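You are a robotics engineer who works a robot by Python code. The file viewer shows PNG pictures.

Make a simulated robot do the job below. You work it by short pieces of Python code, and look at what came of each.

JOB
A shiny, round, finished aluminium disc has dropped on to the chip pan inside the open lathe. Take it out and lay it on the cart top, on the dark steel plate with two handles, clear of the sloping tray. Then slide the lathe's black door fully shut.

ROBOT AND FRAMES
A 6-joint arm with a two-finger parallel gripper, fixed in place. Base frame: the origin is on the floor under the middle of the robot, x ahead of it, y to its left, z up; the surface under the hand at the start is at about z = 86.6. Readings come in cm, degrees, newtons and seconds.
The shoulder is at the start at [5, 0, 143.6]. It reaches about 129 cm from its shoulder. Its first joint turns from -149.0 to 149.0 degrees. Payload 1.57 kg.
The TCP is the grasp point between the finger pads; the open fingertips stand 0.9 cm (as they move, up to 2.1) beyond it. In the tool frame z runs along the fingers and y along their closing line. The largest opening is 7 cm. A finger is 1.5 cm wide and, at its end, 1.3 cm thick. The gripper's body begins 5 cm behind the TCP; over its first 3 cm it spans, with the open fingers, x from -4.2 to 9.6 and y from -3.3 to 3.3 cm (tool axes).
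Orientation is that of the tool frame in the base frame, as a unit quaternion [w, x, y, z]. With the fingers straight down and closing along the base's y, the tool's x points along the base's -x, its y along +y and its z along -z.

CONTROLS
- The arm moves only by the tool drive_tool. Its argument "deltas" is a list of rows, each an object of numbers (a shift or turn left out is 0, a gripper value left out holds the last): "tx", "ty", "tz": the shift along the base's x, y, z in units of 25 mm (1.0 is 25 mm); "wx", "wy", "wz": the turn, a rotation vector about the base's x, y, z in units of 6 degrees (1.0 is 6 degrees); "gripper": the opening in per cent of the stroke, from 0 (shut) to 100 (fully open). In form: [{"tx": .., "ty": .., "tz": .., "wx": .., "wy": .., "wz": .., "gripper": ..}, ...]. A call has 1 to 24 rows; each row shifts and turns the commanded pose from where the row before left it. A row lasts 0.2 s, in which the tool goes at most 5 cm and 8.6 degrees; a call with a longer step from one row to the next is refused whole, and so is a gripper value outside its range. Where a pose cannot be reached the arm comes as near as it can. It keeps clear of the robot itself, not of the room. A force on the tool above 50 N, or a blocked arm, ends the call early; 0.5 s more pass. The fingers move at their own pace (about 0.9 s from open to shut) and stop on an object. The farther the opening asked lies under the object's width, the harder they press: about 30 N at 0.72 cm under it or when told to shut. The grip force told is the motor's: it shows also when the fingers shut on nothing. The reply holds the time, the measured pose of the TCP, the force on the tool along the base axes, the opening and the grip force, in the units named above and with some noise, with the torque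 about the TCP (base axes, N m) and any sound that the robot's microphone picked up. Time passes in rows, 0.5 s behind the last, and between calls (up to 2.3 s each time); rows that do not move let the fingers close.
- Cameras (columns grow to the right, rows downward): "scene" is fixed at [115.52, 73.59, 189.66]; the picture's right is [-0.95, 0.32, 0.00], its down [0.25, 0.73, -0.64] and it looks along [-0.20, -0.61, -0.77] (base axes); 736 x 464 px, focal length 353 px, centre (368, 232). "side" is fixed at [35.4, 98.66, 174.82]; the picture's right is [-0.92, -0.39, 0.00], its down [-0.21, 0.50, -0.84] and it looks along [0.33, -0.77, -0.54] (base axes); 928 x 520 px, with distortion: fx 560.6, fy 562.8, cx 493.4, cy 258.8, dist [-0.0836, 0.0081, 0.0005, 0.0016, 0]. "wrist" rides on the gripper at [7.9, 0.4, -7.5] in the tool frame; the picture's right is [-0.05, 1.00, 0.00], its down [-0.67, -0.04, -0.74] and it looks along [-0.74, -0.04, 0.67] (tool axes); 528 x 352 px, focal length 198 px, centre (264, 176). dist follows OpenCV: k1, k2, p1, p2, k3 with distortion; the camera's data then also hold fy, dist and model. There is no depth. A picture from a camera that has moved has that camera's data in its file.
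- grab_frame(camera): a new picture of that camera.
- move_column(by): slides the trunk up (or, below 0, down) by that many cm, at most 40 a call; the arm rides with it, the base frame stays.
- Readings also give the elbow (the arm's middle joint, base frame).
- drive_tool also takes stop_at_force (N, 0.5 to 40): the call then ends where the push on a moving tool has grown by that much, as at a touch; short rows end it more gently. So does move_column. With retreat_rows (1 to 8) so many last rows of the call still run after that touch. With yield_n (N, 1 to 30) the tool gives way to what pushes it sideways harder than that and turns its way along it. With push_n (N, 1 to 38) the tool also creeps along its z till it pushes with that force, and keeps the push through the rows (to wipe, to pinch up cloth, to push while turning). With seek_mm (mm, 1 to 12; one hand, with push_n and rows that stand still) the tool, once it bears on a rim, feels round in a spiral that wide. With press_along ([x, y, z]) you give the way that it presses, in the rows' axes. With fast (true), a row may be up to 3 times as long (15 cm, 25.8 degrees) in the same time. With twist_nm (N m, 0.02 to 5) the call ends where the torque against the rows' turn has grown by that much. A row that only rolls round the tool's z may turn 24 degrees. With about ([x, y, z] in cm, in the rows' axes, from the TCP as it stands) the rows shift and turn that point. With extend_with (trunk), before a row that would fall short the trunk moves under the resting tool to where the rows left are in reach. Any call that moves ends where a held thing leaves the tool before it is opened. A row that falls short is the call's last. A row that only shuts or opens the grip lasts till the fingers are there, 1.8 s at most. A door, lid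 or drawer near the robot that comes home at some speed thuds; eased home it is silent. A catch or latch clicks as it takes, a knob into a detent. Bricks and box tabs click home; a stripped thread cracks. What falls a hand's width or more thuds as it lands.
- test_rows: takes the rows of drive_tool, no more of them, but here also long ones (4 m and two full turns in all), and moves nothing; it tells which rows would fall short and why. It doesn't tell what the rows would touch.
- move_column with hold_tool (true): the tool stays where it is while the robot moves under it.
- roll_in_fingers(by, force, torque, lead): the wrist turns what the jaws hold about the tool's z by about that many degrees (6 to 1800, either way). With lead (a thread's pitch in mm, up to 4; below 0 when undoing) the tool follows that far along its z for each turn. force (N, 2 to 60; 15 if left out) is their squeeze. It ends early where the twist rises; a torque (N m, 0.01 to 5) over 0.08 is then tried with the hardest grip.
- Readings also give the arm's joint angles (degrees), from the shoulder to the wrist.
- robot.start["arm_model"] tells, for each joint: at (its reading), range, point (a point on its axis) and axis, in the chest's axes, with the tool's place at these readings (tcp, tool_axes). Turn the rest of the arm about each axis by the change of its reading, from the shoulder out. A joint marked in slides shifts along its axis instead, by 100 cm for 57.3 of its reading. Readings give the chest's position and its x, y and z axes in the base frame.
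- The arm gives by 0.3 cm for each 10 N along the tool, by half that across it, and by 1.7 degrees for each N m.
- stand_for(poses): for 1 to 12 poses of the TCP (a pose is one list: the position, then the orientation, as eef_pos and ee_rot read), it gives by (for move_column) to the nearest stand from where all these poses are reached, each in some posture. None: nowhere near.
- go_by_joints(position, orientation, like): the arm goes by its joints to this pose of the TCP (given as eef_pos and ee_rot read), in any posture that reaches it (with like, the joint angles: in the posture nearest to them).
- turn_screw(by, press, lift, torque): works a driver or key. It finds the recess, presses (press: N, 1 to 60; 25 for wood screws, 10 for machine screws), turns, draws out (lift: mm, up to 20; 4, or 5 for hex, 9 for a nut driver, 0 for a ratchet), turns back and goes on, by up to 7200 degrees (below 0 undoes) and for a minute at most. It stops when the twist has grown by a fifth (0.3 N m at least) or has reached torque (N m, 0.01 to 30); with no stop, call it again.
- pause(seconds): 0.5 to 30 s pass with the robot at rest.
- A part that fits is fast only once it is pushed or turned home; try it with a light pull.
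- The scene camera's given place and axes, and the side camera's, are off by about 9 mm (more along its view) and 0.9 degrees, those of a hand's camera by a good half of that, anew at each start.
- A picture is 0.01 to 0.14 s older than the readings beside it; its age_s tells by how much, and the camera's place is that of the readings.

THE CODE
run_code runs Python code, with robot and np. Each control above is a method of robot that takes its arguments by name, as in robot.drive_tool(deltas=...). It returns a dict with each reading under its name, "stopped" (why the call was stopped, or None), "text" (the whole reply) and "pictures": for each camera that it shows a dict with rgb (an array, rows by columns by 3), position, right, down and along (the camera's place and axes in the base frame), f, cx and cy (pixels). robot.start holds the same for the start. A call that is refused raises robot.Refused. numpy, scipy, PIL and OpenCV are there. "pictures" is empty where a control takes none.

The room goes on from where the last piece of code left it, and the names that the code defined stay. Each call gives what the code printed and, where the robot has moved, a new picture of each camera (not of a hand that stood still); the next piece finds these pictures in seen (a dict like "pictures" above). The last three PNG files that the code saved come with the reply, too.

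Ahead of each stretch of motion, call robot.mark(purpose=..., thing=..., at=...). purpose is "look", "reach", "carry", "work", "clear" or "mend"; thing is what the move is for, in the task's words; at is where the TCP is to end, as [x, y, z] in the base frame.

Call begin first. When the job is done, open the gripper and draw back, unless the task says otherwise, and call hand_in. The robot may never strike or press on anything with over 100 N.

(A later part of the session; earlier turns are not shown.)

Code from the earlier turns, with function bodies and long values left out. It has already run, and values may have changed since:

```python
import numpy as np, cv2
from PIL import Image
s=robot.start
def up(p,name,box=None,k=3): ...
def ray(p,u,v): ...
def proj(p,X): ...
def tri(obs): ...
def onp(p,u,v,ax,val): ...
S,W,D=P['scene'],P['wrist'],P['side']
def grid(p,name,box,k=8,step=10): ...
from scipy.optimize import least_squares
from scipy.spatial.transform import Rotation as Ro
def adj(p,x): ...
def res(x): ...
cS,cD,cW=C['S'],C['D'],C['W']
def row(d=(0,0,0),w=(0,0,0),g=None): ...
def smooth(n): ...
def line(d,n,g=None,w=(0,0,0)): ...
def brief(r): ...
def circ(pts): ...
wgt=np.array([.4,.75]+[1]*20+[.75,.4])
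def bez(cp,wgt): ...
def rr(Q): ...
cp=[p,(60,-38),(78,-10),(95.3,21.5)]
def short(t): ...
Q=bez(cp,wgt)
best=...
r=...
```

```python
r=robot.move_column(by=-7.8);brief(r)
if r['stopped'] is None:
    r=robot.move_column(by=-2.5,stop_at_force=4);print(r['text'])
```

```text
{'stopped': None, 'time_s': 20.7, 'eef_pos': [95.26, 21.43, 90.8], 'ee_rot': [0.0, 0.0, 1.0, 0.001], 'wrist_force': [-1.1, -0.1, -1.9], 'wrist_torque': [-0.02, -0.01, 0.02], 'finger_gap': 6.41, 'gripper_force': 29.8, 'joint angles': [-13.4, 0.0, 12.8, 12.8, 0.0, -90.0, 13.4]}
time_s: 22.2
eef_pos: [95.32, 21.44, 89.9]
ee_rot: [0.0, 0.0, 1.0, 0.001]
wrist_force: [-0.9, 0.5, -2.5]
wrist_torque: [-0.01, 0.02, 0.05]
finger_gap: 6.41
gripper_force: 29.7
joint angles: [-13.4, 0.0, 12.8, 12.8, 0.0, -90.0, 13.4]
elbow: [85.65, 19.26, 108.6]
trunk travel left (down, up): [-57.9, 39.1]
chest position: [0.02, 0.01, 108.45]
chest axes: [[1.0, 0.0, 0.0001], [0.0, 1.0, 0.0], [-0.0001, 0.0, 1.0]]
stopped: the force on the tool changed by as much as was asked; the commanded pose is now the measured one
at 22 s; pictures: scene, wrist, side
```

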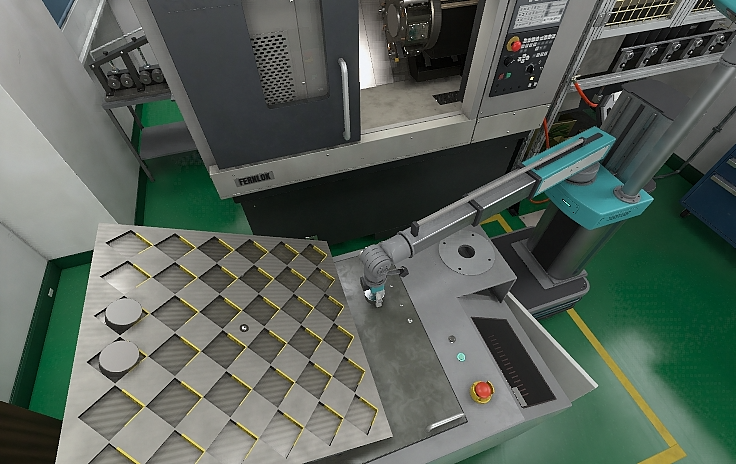

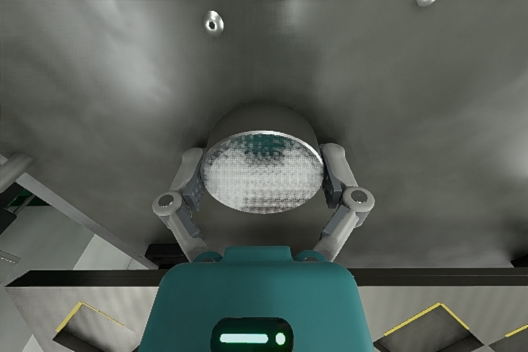

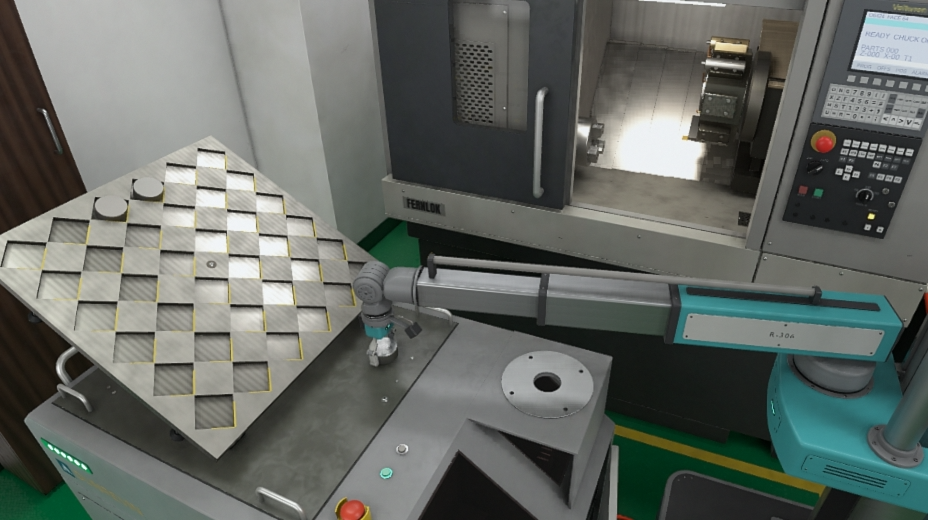

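```python
W5=seen['wrist']
print(tri([(W5,213.5,24),(cS,391,285.7),(cD,411.5,357.5)]))
print(onp(W5,213.5,24,0,89.0),onp(W5,213.5,24,1,20.1))
print(tri([(W5,426,-2),(cS,401,305),(cD,396.3,380.2)]))
print('tray corner',tri([(W5,5,286),(cS,326,240.6),(cD,395.8,274.2)]))
grid(W5,'a.png',(170,0,360,230),5,10)
grid(seen['side'],'b.png',(345,310,425,390),11,10)
```

```text
(array([88.98, 19.92, 88.  ]), [0.23, 0.12, 0.19])
[89.   19.56 87.23] [88.56 20.1  89.74]
(array([88.55, 27.5 , 87.97]), [0.09, 0.12, 0.11])
tray corner (array([105.05,  -1.15,  93.07]), [0.29, 0.03, 0.32])
at 22 s; pictures: a.png, b.png
```

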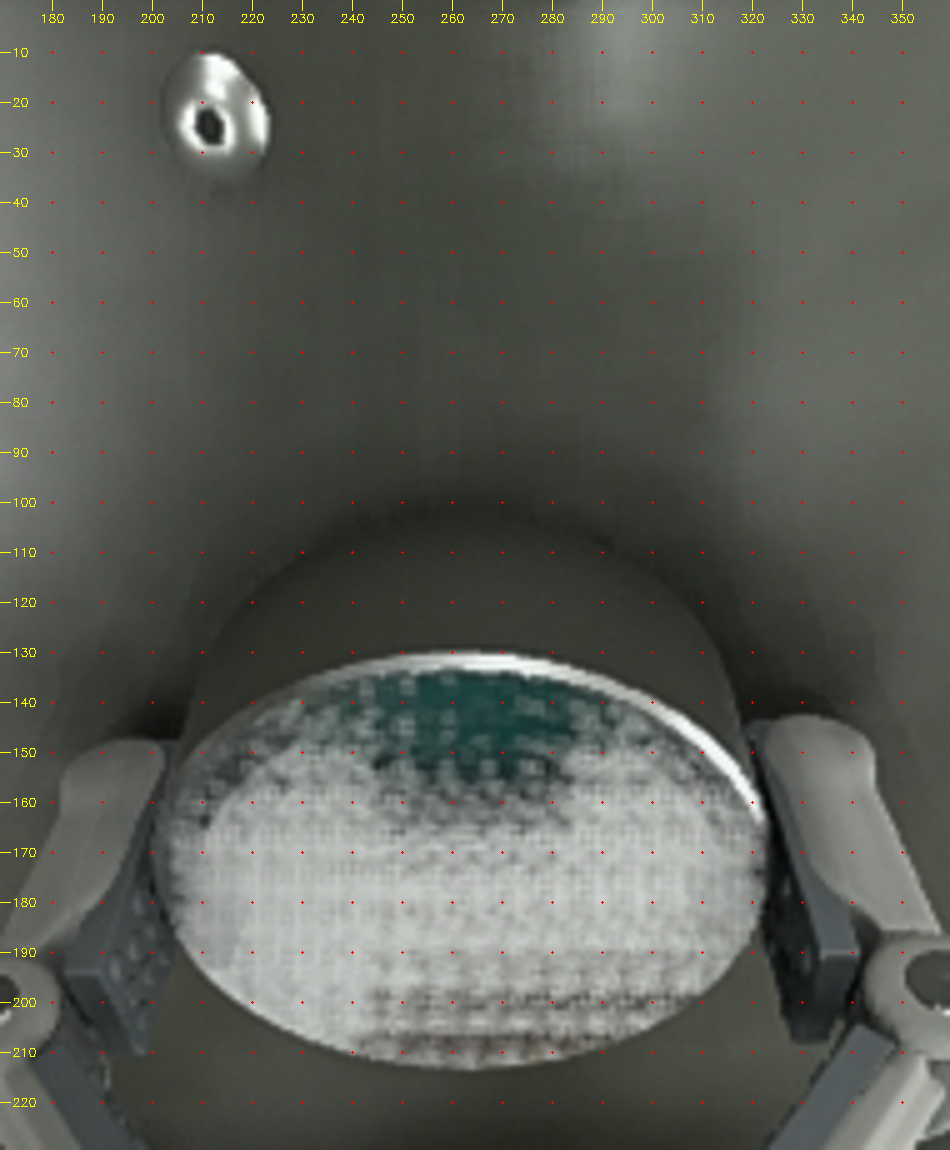

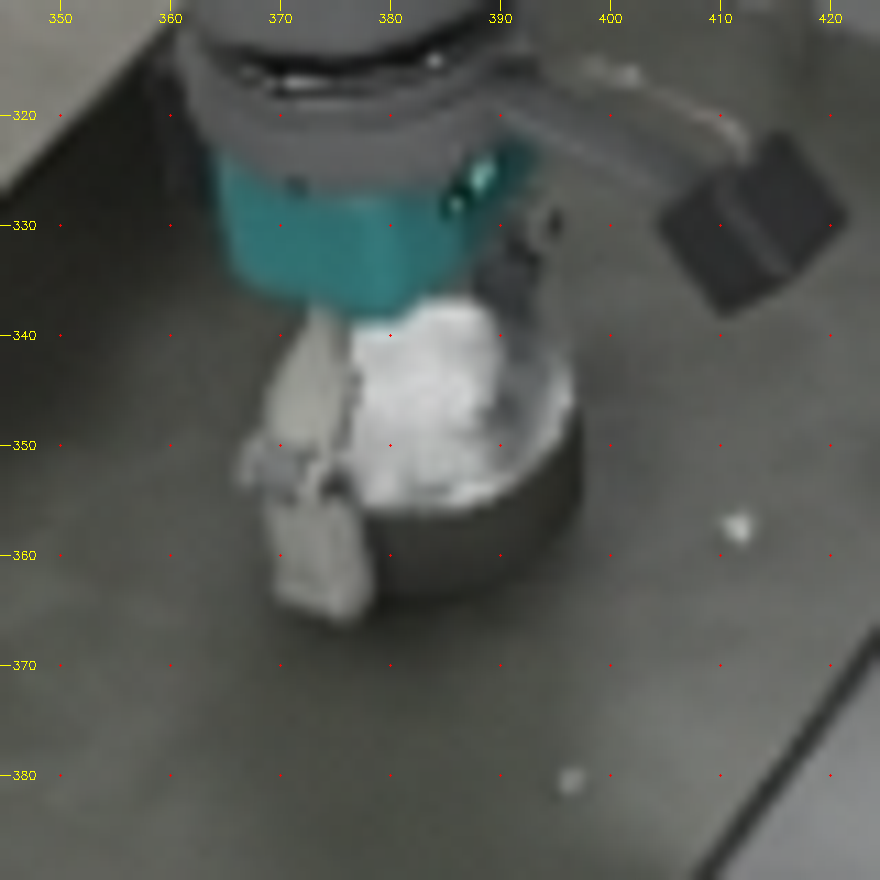

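```python
r=robot.move_column(by=-0.4);brief(r)
```

```text
{'stopped': None, 'time_s': 22.8, 'eef_pos': [95.34, 21.45, 89.67], 'ee_rot': [0.002, 0.0, 1.0, 0.0], 'wrist_force': [3.3, 1.2, 20.5], 'wrist_torque': [0.0, -0.03, -0.08], 'finger_gap': 6.41, 'gripper_force': 30.0, 'joint angles': [-13.4, 0.0, 12.9, 12.9, 0.0, -89.9, 13.4]}
at 23 s; pictures: scene, wrist, side
```

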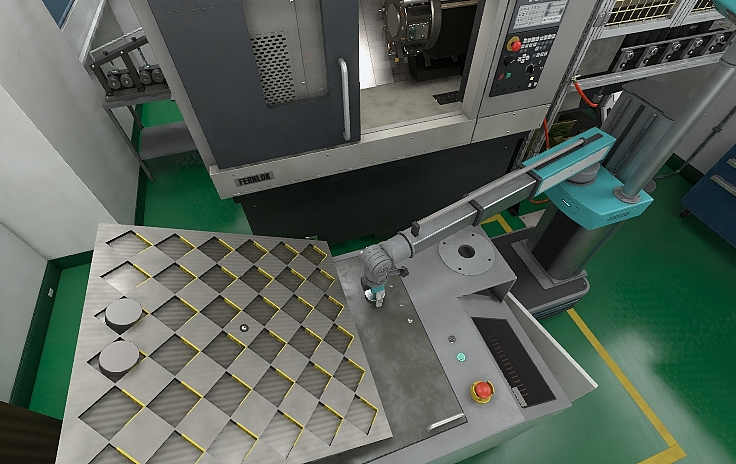

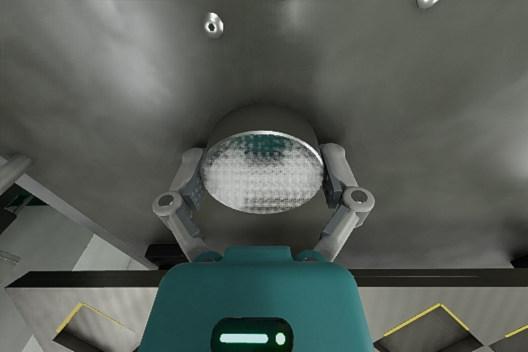

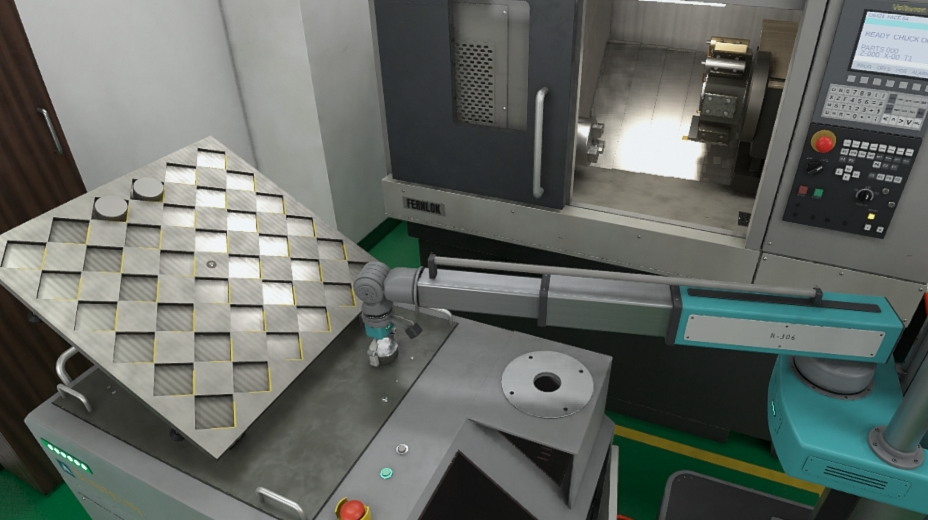

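```python
robot.mark(purpose='clear',thing='aluminium disc on the dark steel plate',at=[95.3,21.5,97.2])
r=robot.drive_tool(deltas=[row(g=100)]);brief(r)
if r['finger_gap']>6.8:
    r=robot.move_column(by=7.7);print(r['text'])
```

```text
{'stopped': None, 'time_s': 24.2, 'eef_pos': [95.44, 21.6, 89.49], 'ee_rot': [0.0, -0.001, 1.0, 0.0], 'wrist_force': [0.5, 1.0, 0.2], 'wrist_torque': [0.0, -0.02, 0.01], 'finger_gap': 7.01, 'gripper_force': 0.1, 'joint angles': [-13.4, 0.0, 12.9, 12.9, 0.0, -90.0, 13.4]}
time_s: 25.6
eef_pos: [95.46, 21.57, 97.2]
ee_rot: [0.0, -0.001, 1.0, 0.0]
wrist_force: [-0.7, -0.4, 0.0]
wrist_torque: [0.01, -0.03, -0.01]
finger_gap: 7.01
gripper_force: 0.2
joint angles: [-13.4, 0.0, 12.9, 12.9, 0.0, -90.0, 13.4]
elbow: [85.45, 19.24, 116.1]
trunk travel left (down, up): [-65.4, 31.6]
chest position: [0.08, -0.03, 115.83]
chest axes: [[1.0, 0.0, -0.0003], [0.0, 1.0, -0.0001], [0.0003, 0.0001, 1.0]]
at 26 s; pictures: scene, wrist, side
```

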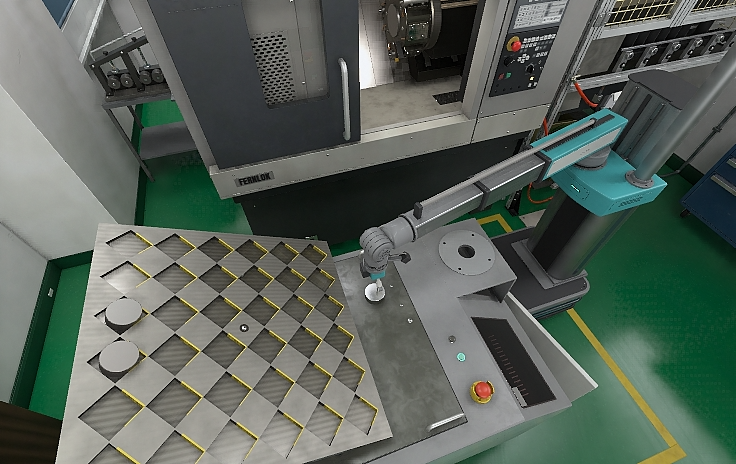

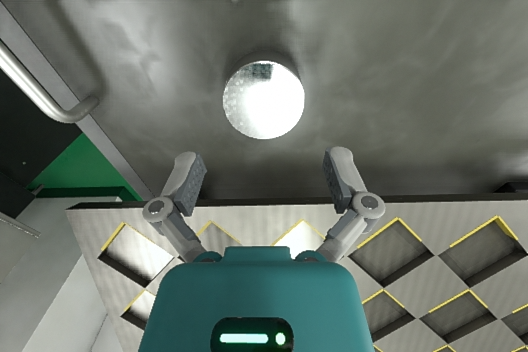

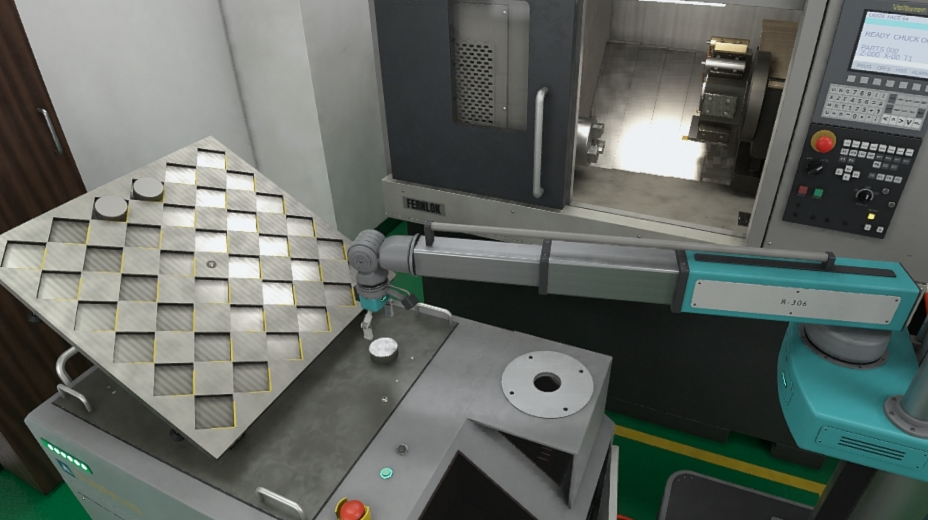

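```python
am=s['arm_model']
def fk(q,cz):
    R=np.eye(3);t=np.zeros(3)
    for i in range(7):
        d=q[i]-am['at'][i];a=np.array(am['axis'][i]);pt=np.array(am['point'][i])
        if np.linalg.norm(a)<.5: continue
        if am['slides'][i]: Ri=np.eye(3);ti=a*d*100/57.3
        else: Ri=Ro.from_rotvec(a*np.radians(d)).as_matrix();ti=pt-Ri@pt
        t=R@ti+t;R=R@Ri
    return R@np.array(am['tcp'])+t+[0,0,cz],R@np.array(am['tool_axes']).T
def ori(phi,upw=1):
    zt=np.array([np.cos(np.radians(phi)),np.sin(np.radians(phi)),0]);xt=np.array([0,0,upw*1.]);return np.c_[xt,np.cross(zt,xt),zt]
def quat(R):
    x,y,z,w=Ro.from_matrix(R).as_quat();return [float(w),float(x),float(y),float(z)]
def ik(X,R,cz,q0):
    def f(v):
        q=[v[0],0,v[1],v[1],v[2],v[3],v[4]];Xq,Rq=fk(q,cz)
        return np.r_[Xq-X,20*Ro.from_matrix(Rq@R.T).as_rotvec()]
    o=least_squares(f,q0);v=o.x;return np.array([v[0],0,v[1],v[1],v[2],v[3],v[4]]).round(1),round(o.cost,4)
cz=115.83;H=np.array([83.2,-46.7,cz+.02])
phi0=-112
Xpre=H-8*ori(phi0)[:,2]
for upw in(1,-1):
    for j5 in(90,-90):
        print(upw,j5,ik(Xpre,ori(phi0,upw),cz,[14,12,j5,-98,0]))
for x,ph in[(83.2,-112),(56,-124),(40,-132),(29,-137),(27,-138)]:
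    print(x,ik(np.array([x,-46.7,cz+.02]),ori(ph),cz,[30,8,90,-98,-90]),ik(np.array([x,-46.7,cz+.02]),ori(ph),cz,[30,8,-90,-98,90]))
```

```text
1 90 (array([  14. ,    0. ,   12.3,   12.3,   90. , -262. ,   90. ]), np.float64(0.0))
1 -90 (array([ 14. ,   0. ,  12.3,  12.3, -90. , -98. , -90. ]), np.float64(0.0))
-1 90 (array([  14. ,    0. ,   12.3,   12.3,   90. , -262. ,  -90. ]), np.float64(0.0))
-1 -90 (array([ 14. ,   0. ,  12.3,  12.3, -90. , -98. ,  90. ]), np.float64(0.0))
83.2 (array([ 19.1,   0. ,  12.1,  12.1, 270. , -92.9, -90. ]), np.float64(0.0)) (array([ 19.1,   0. ,  12.1,  12.1, -90. , -92.9, 270. ]), np.float64(0.0))
56 (array([ 27.,   0.,   6.,   6., 270., -97., -90.]), np.float64(0.0)) (array([ 27.,   0.,   6.,   6., -90., -97., 270.]), np.float64(0.0))
40 (array([ 34.7,   0. ,   2.8,   2.8, 270. , -97.3, -90. ]), np.float64(0.0)) (array([ 34.7,   0. ,   2.8,   2.8, -90. , -97.3, 270. ]), np.float64(0.0))
29 (array([ 42.1,   0. ,   0.8,   0.8, 270. , -94.9, -90. ]), np.float64(0.0)) (array([ 42.1,   0. ,   0.8,   0.8, -90. , -94.9, 270. ]), np.float64(0.0))
27 (array([ 43.7,   0. ,   0.5,   0.5, 270. , -94.3, -90. ]), np.float64(0.0)) (array([ 43.7,   0. ,   0.5,   0.5, -90. , -94.3, 270. ]), np.float64(0.0))
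at 26 s; pictures: none, as the robot has not moved
```

```python
q0=np.array(r['joint angles']);q1=np.array([14,0,12.3,12.3,-90,-98,-90.])
ok=True
for f in np.linspace(0,1,11):
    X,R=fk(q0+(q1-q0)*f,cz);cam=X+R@[9.6,0,-7.5]
    print(round(f,1),X.round(1),cam.round(1))
    if max(X[0],cam[0])>101 or X[2]<96.5: ok=False
robot.mark(purpose='reach',thing="handle of the lathe's black door",at=[83.2,-46.7,115.8])
if ok:
    try:
        r=robot.go_by_joints(position=[float(v) for v in Xpre],orientation=quat(ori(phi0)),like=[float(v) for v in q1]);print(r['text'])
    except robot.Refused as e: print('refused',e)
```

```text
0.0 [95.5 21.5 97.2] [ 85.9  21.5 104.7]
0.1 [96.5 14.2 97.5] [ 86.9  14.2 104.9]
0.2 [97.   7.  98.2] [ 87.6   6.9 105.9]
0.3 [97.  -0.1 99.3] [ 88.1   0.  107.6]
0.4 [ 96.5  -7.  100.8] [ 88.4  -6.3 109.9]
0.5 [ 95.6 -13.6 102.7] [ 88.6 -12.1 112.6]
0.6 [ 94.3 -19.8 105. ] [ 88.7 -17.2 115.5]
0.7 [ 92.6 -25.5 107.4] [ 88.8 -21.7 118.4]
0.8 [ 90.7 -30.6 110.1] [ 88.9 -25.6 121.1]
0.9 [ 88.5 -35.2 113. ] [ 89.  -29.1 123.5]
1.0 [ 86.2 -39.3 115.9] [ 89.1 -32.3 125.5]
time_s: 29.0
eef_pos: [86.07, -39.28, 115.96]
ee_rot: [-0.584, -0.396, 0.588, -0.395]
wrist_force: [0.4, -0.8, 1.1]
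wrist_torque: [0.04, 0.02, -0.01]
finger_gap: 7.01
gripper_force: 0.1
joint angles: [14.0, 0.0, 12.3, 12.3, -89.8, -98.0, -89.9]
elbow: [83.31, -19.63, 115.66]
trunk travel left (down, up): [-65.4, 31.6]
chest position: [-0.03, -0.12, 116.03]
chest axes: [[1.0, 0.0, -0.0002], [0.0, 1.0, 0.0001], [0.0002, -0.0001, 1.0]]
at 29 s; pictures: scene, wrist, side
```

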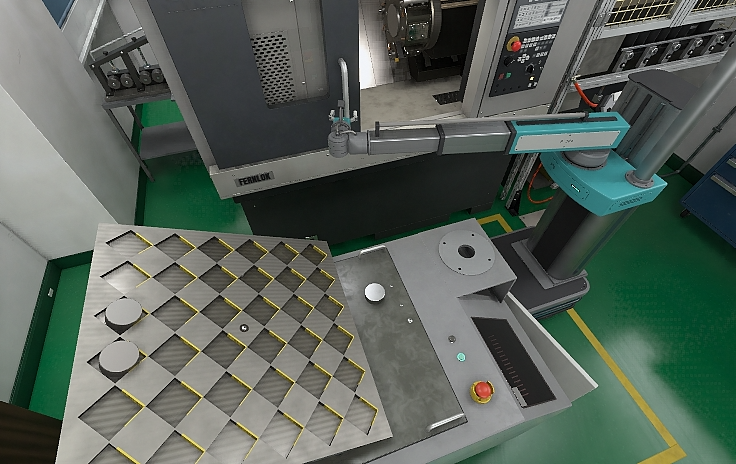

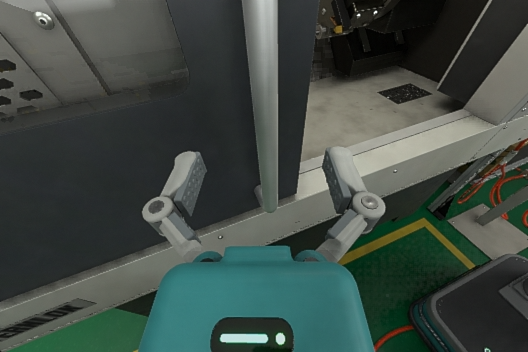

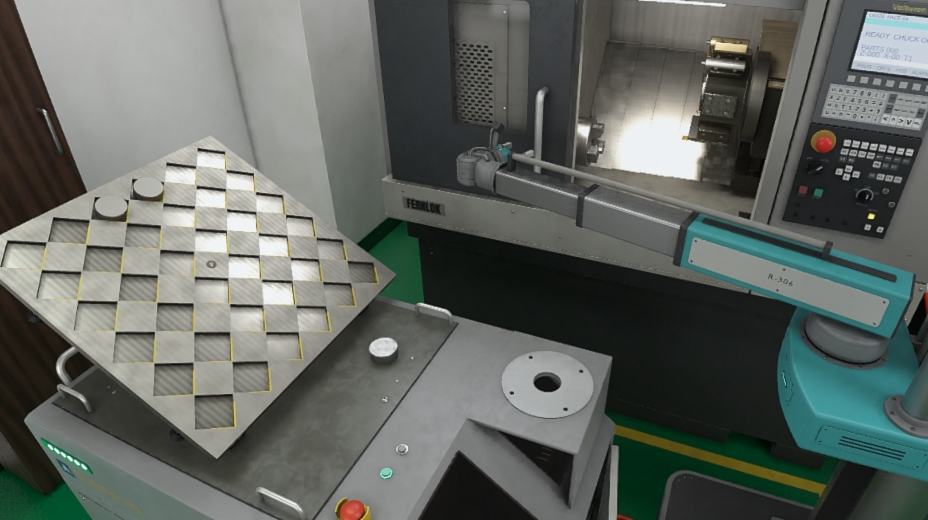

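```python
W6=robot.grab_frame(camera='wrist')['pictures']['wrist']
grid(W6,'a.png',(220,0,400,230),5,10)
grid(W6,'b.png',(380,0,528,180),6,10)
def planeobs(cam,uvs):
    out=[]
    for uv in uvs:
        o,d=ray(cam,*uv);n=np.array([-d[1],d[0]]);n/=np.linalg.norm(n);out.append((n,n@o[:2]))
    return out
g=W6['rgb'].astype(float).mean(2)
for v in(10,50,100,150,180):
    print(v,g[v,238:286].round().astype(int).tolist())
```

```text
10 [44, 43, 42, 39, 48, 107, 100, 101, 102, 105, 110, 115, 120, 125, 132, 137, 143, 148, 153, 164, 171, 179, 186, 190, 191, 189, 186, 181, 181, 180, 183, 184, 187, 187, 184, 173, 164, 158, 154, 120, 52, 47, 50, 50, 51, 52, 51, 52]
50 [40, 40, 40, 40, 39, 39, 38, 34, 45, 108, 97, 92, 97, 100, 104, 109, 113, 118, 123, 128, 135, 139, 145, 152, 156, 157, 158, 159, 155, 156, 155, 150, 153, 155, 155, 152, 147, 144, 143, 133, 52, 39, 42, 44, 43, 44, 45, 45]
100 [39, 40, 38, 37, 37, 37, 36, 36, 36, 35, 34, 34, 32, 38, 79, 79, 81, 86, 84, 87, 89, 91, 96, 100, 103, 107, 113, 112, 113, 114, 111, 111, 117, 118, 122, 124, 126, 129, 135, 146, 55, 32, 37, 37, 37, 37, 38, 36]
150 [40, 41, 39, 38, 39, 38, 38, 37, 35, 35, 34, 35, 33, 34, 32, 32, 34, 31, 34, 76, 86, 78, 77, 80, 82, 84, 87, 91, 95, 99, 102, 103, 103, 102, 104, 104, 105, 107, 117, 128, 50, 34, 39, 40, 39, 38, 38, 38]
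180 [41, 41, 42, 41, 40, 41, 42, 43, 40, 41, 41, 39, 40, 39, 40, 38, 38, 35, 35, 35, 34, 33, 66, 84, 79, 79, 81, 83, 87, 88, 92, 95, 97, 98, 100, 98, 99, 100, 110, 122, 49, 36, 41, 40, 41, 41, 42, 42]
at 29 s; pictures: a.png, b.png
```

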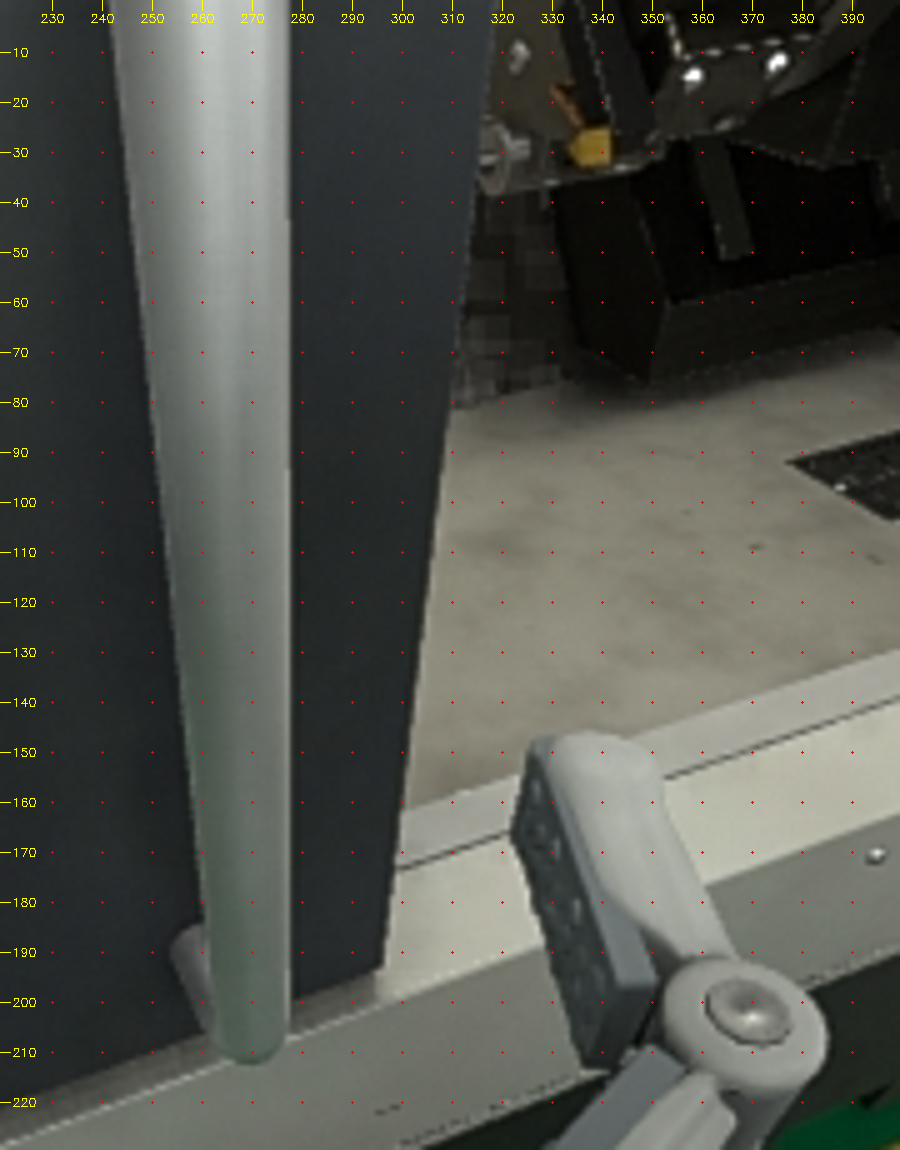

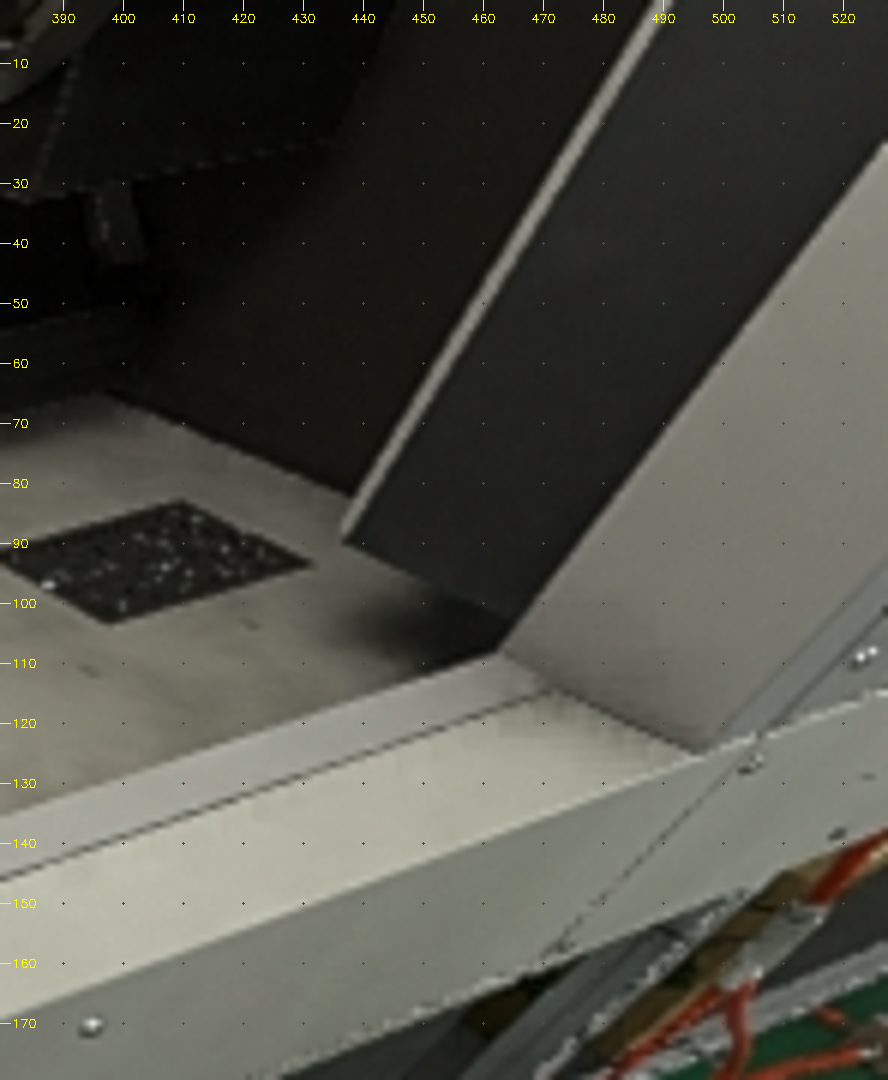

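```python
A=planeobs(W6,[(260,10),(262,50),(264.5,100),(267,150),(268.5,180)])+planeobs(W,[(318.5,200),(321,210),(326,230)])
n=np.array([a[0] for a in A]);b=np.array([a[1] for a in A]);hb=np.linalg.lstsq(n,b,rcond=None)[0];print('bar',hb,(n@hb-b).round(2))
A=planeobs(W6,[(260,10),(262,50),(264.5,100),(267,150),(268.5,180)])+planeobs(cW,[(318.5,200),(321,210),(326,230)])
n=np.array([a[0] for a in A]);b=np.array([a[1] for a in A]);print('bar adj',np.linalg.lstsq(n,b,rcond=None)[0])
for v,(a_,b_) in {10:(242.5,277.5),100:(251.5,277.6)}.items():
    o,d1=ray(W6,a_,v);_,d2=ray(W6,b_,v)
    ang=abs(np.arctan2(d1[1],d1[0])-np.arctan2(d2[1],d2[0]));print('dia',2*np.linalg.norm(hb-o[:2])*np.sin(ang/2))
print('door corner',onp(W6,296,193,2,93.3),'jamb',onp(W6,496,125,2,93),onp(W6,462.5,108,2,93),onp(W6,471,114.5,2,93))
print('sill front',[onp(W6,*uv,2,93).tolist() for uv in[(220,229),(278,207),(361,177.5),(400,162),(496,125.5)]])
print('sill groove',[onp(W6,*uv,2,93).tolist() for uv in[(299,173.3),(352,155.3),(400,138.8),(471,114.5)]])
print('scr4',tri([(W6,394.8,170.5),(cS,411.2,137.3),(cD,638.7,236.5)]),'jamb',tri([(W6,496,125),(cS,469.5,119.2),(cD,745,247)]))
```

```text
bar [ 82.87700828 -46.81471488] [ 0.05  0.03  0.01 -0.03 -0.06  0.08  0.02 -0.1 ]
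bar adj [ 82.79382239 -47.03684007]
dia 2.13524430896587
dia 2.161974104222212
door corner [ 75.9 -51.3  93.3] jamb [ 22.41 -49.68  93.  ] [ 21.71 -58.22  93.  ] [ 22.89 -55.19  93.  ]
sill front [[91.06, -50.08, 93.0], [80.22, -50.04, 93.0], [62.27, -49.56, 93.0], [52.21, -49.66, 93.0], [22.62, -49.55, 93.0]]
sill groove [[72.81, -55.72, 93.0], [59.71, -55.55, 93.0], [46.23, -55.43, 93.0], [22.89, -55.19, 93.0]]
scr4 (array([ 51.56, -49.94,  89.61]), [0.17, 0.09, 0.11]) jamb (array([ 21.99, -49.8 ,  92.91]), [0.09, 0.11, 0.03])
at 29 s; pictures: none, as the robot has not moved
```

```python
p=np.array([86.12,-39.29])
d=np.array([82.9,-46.85])-p
rows=[row((*(d*f),0),g=gq) for f,gq in zip(smooth(5),(90,80,70,62,56))]
print(robot.test_rows(deltas=rows)['text'])
rows2=rows+[row(g=25)]
r=robot.drive_tool(deltas=rows2);print(r['text'])
```

```text
every row is in reach
time_s: 30.9
eef_pos: [83.08, -46.79, 115.84]
ee_rot: [-0.586, -0.395, 0.587, -0.395]
wrist_force: [4.3, -2.5, 1.5]
wrist_torque: [-0.01, -0.02, -0.03]
finger_gap: 2.0
gripper_force: 8.4
joint angles: [19.2, 0.0, 12.0, 12.0, -89.9, -92.8, -89.9]
elbow: [80.6, -25.92, 115.76]
joints allow a turn about the tool's z of: [260.0, -80.0]
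trunk travel left (down, up): [-65.4, 31.6]
chest position: [-0.0, -0.12, 116.02]
chest axes: [[1.0, 0.0, -0.0004], [0.0, 1.0, 0.0001], [0.0004, -0.0001, 1.0]]
at 31 s; pictures: scene, wrist, side
```

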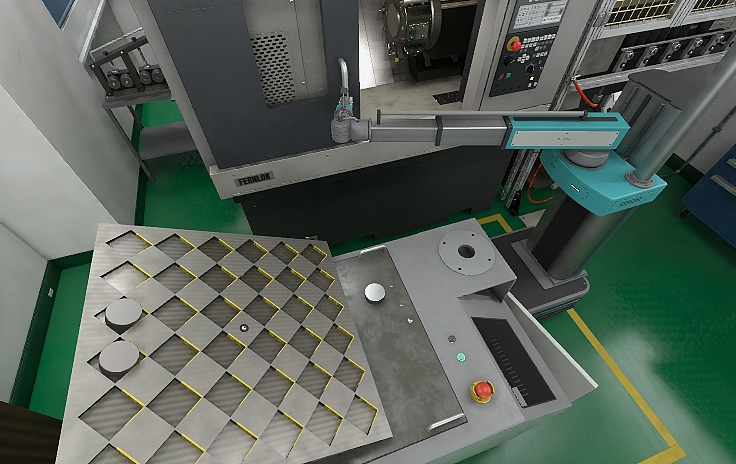

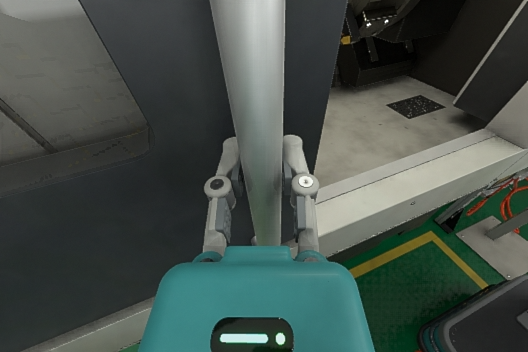

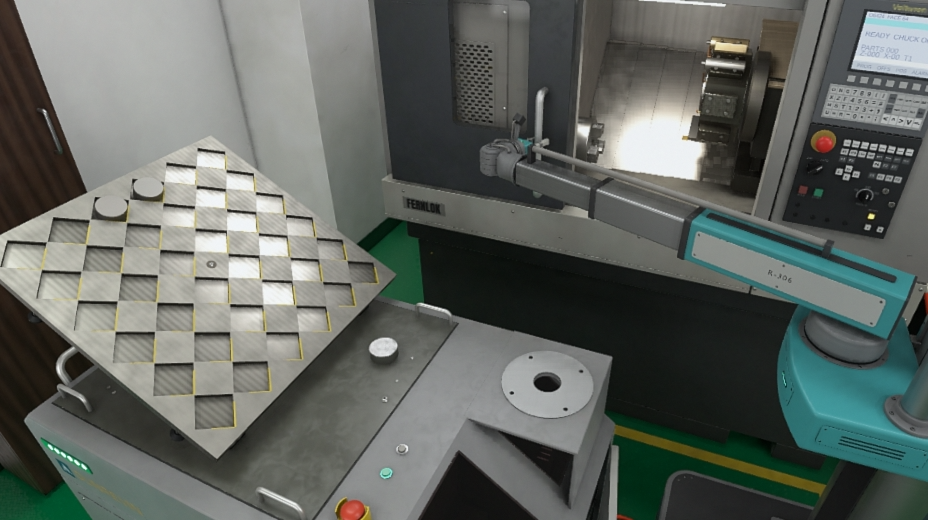

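```python
robot.mark(purpose='work',thing="lathe's black door, slid shut by its handle",at=[29.0,-46.7,115.85])
rows=[row(g=19)]+line((-50.8,0.12,0),23,w=(0,0,-24.5))
print(robot.test_rows(deltas=rows)['text'])
r=robot.drive_tool(deltas=rows);print(r['text'])
```

```text
every row is in reach
time_s: 36.3
eef_pos: [32.71, -46.91, 115.9]
ee_rot: [-0.655, -0.268, 0.655, -0.266]
wrist_force: [12.1, -4.7, 0.1]
wrist_torque: [-0.01, 0.02, 0.25]
finger_gap: 2.0
gripper_force: 29.0
joint angles: [39.6, 0.0, 1.5, 1.5, -89.9, -96.0, -90.1]
elbow: [38.19, -27.4, 116.06]
joints allow a turn about the tool's z of: [260.0, -80.0]
trunk travel left (down, up): [-65.4, 31.6]
chest position: [0.21, -0.06, 116.01]
chest axes: [[1.0, 0.0, -0.0014], [0.0, 1.0, 0.0003], [0.0014, -0.0003, 1.0]]
at 36 s; pictures: scene, wrist, side
```

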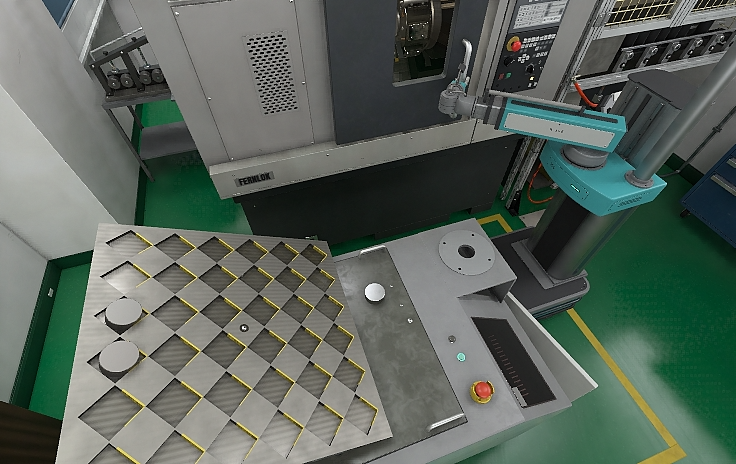

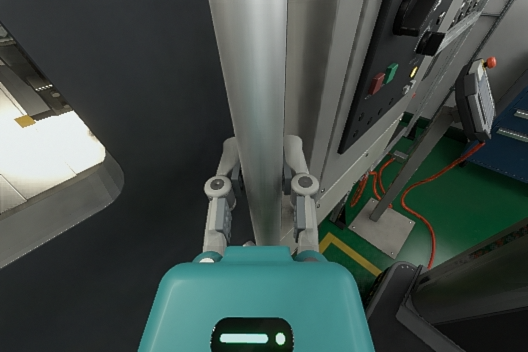

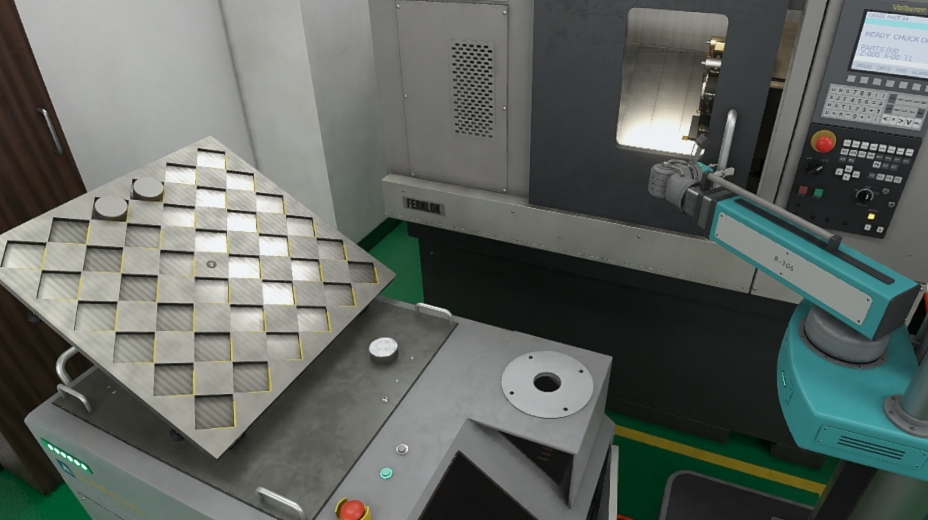

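```python
rows=[row((-.4,0,0),(0,0,-.12))]*14
print(robot.test_rows(deltas=rows)['text'])
r=robot.drive_tool(deltas=rows,stop_at_force=16);print(r['text'])
```

```text
every row is in reach
time_s: 39.1
eef_pos: [29.29, -46.86, 115.73]
ee_rot: [-0.657, -0.262, 0.658, -0.259]
wrist_force: [4.5, -1.7, -0.9]
wrist_torque: [-0.03, -0.06, 0.1]
finger_gap: 2.0
gripper_force: 29.5
joint angles: [42.1, 0.0, 0.9, 0.9, -89.8, -94.8, -90.1]
elbow: [35.44, -27.25, 115.8]
joints allow a turn about the tool's z of: [260.0, -80.0]
trunk travel left (down, up): [-65.5, 31.5]
chest position: [0.09, -0.03, 116.02]
chest axes: [[1.0, 0.0, -0.0006], [0.0, 1.0, 0.0004], [0.0006, -0.0004, 1.0]]
heard: thud
stopped in row 12: the force on the tool changed by as much as was asked; the commanded pose now lies on the row's line, as far along as the tool got
at 39 s; pictures: scene, wrist, side
```

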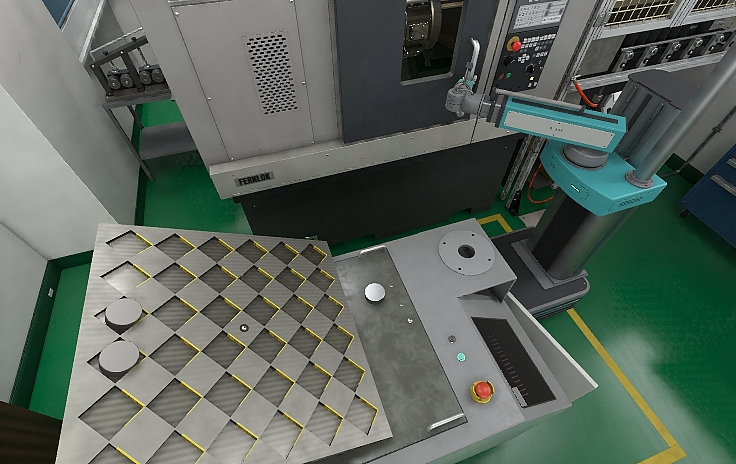

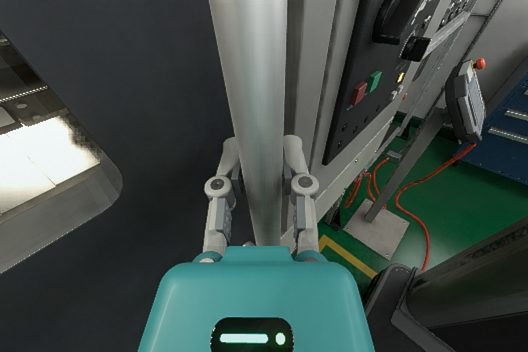

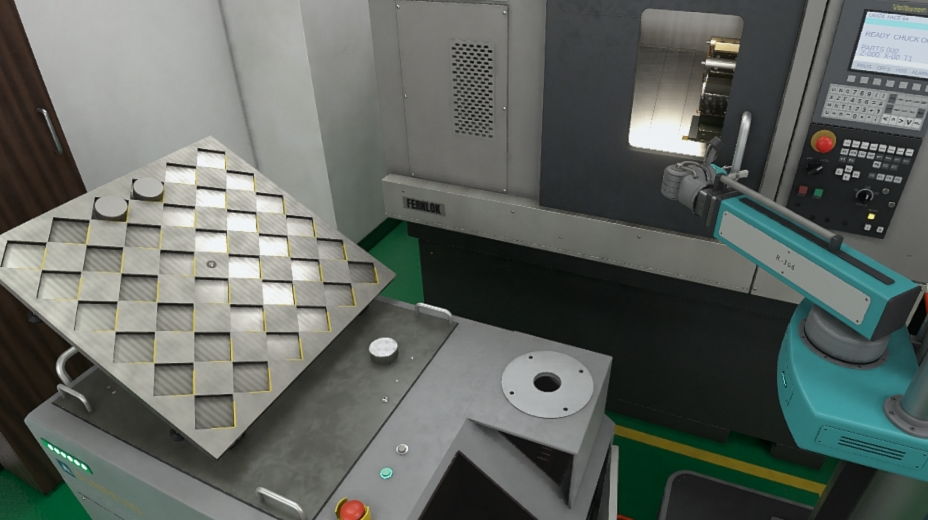

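```python
D7=robot.grab_frame(camera='side')['pictures']['side'];S7=robot.grab_frame(camera='scene')['pictures']['scene']
a=np.array(Image.fromarray(D7['rgb']).crop((740,0,850,180)).resize((660,1080),Image.BICUBIC))
b=np.array(Image.fromarray(D['rgb']).crop((740,0,850,180)).resize((660,1080),Image.BICUBIC))
Image.fromarray(np.hstack([a,b])).save('a.png')
a=np.array(Image.fromarray(S7['rgb']).crop((440,0,520,130)).resize((640,1040),Image.BICUBIC))
b=np.array(Image.fromarray(S['rgb']).crop((440,0,520,130)).resize((640,1040),Image.BICUBIC))
Image.fromarray(np.hstack([a,b])).save('b.png')
grid(seen['wrist'],'c.png',(250,0,400,260),4.5,10)
```

```text
at 39 s; pictures: a.png, b.png, c.png
```

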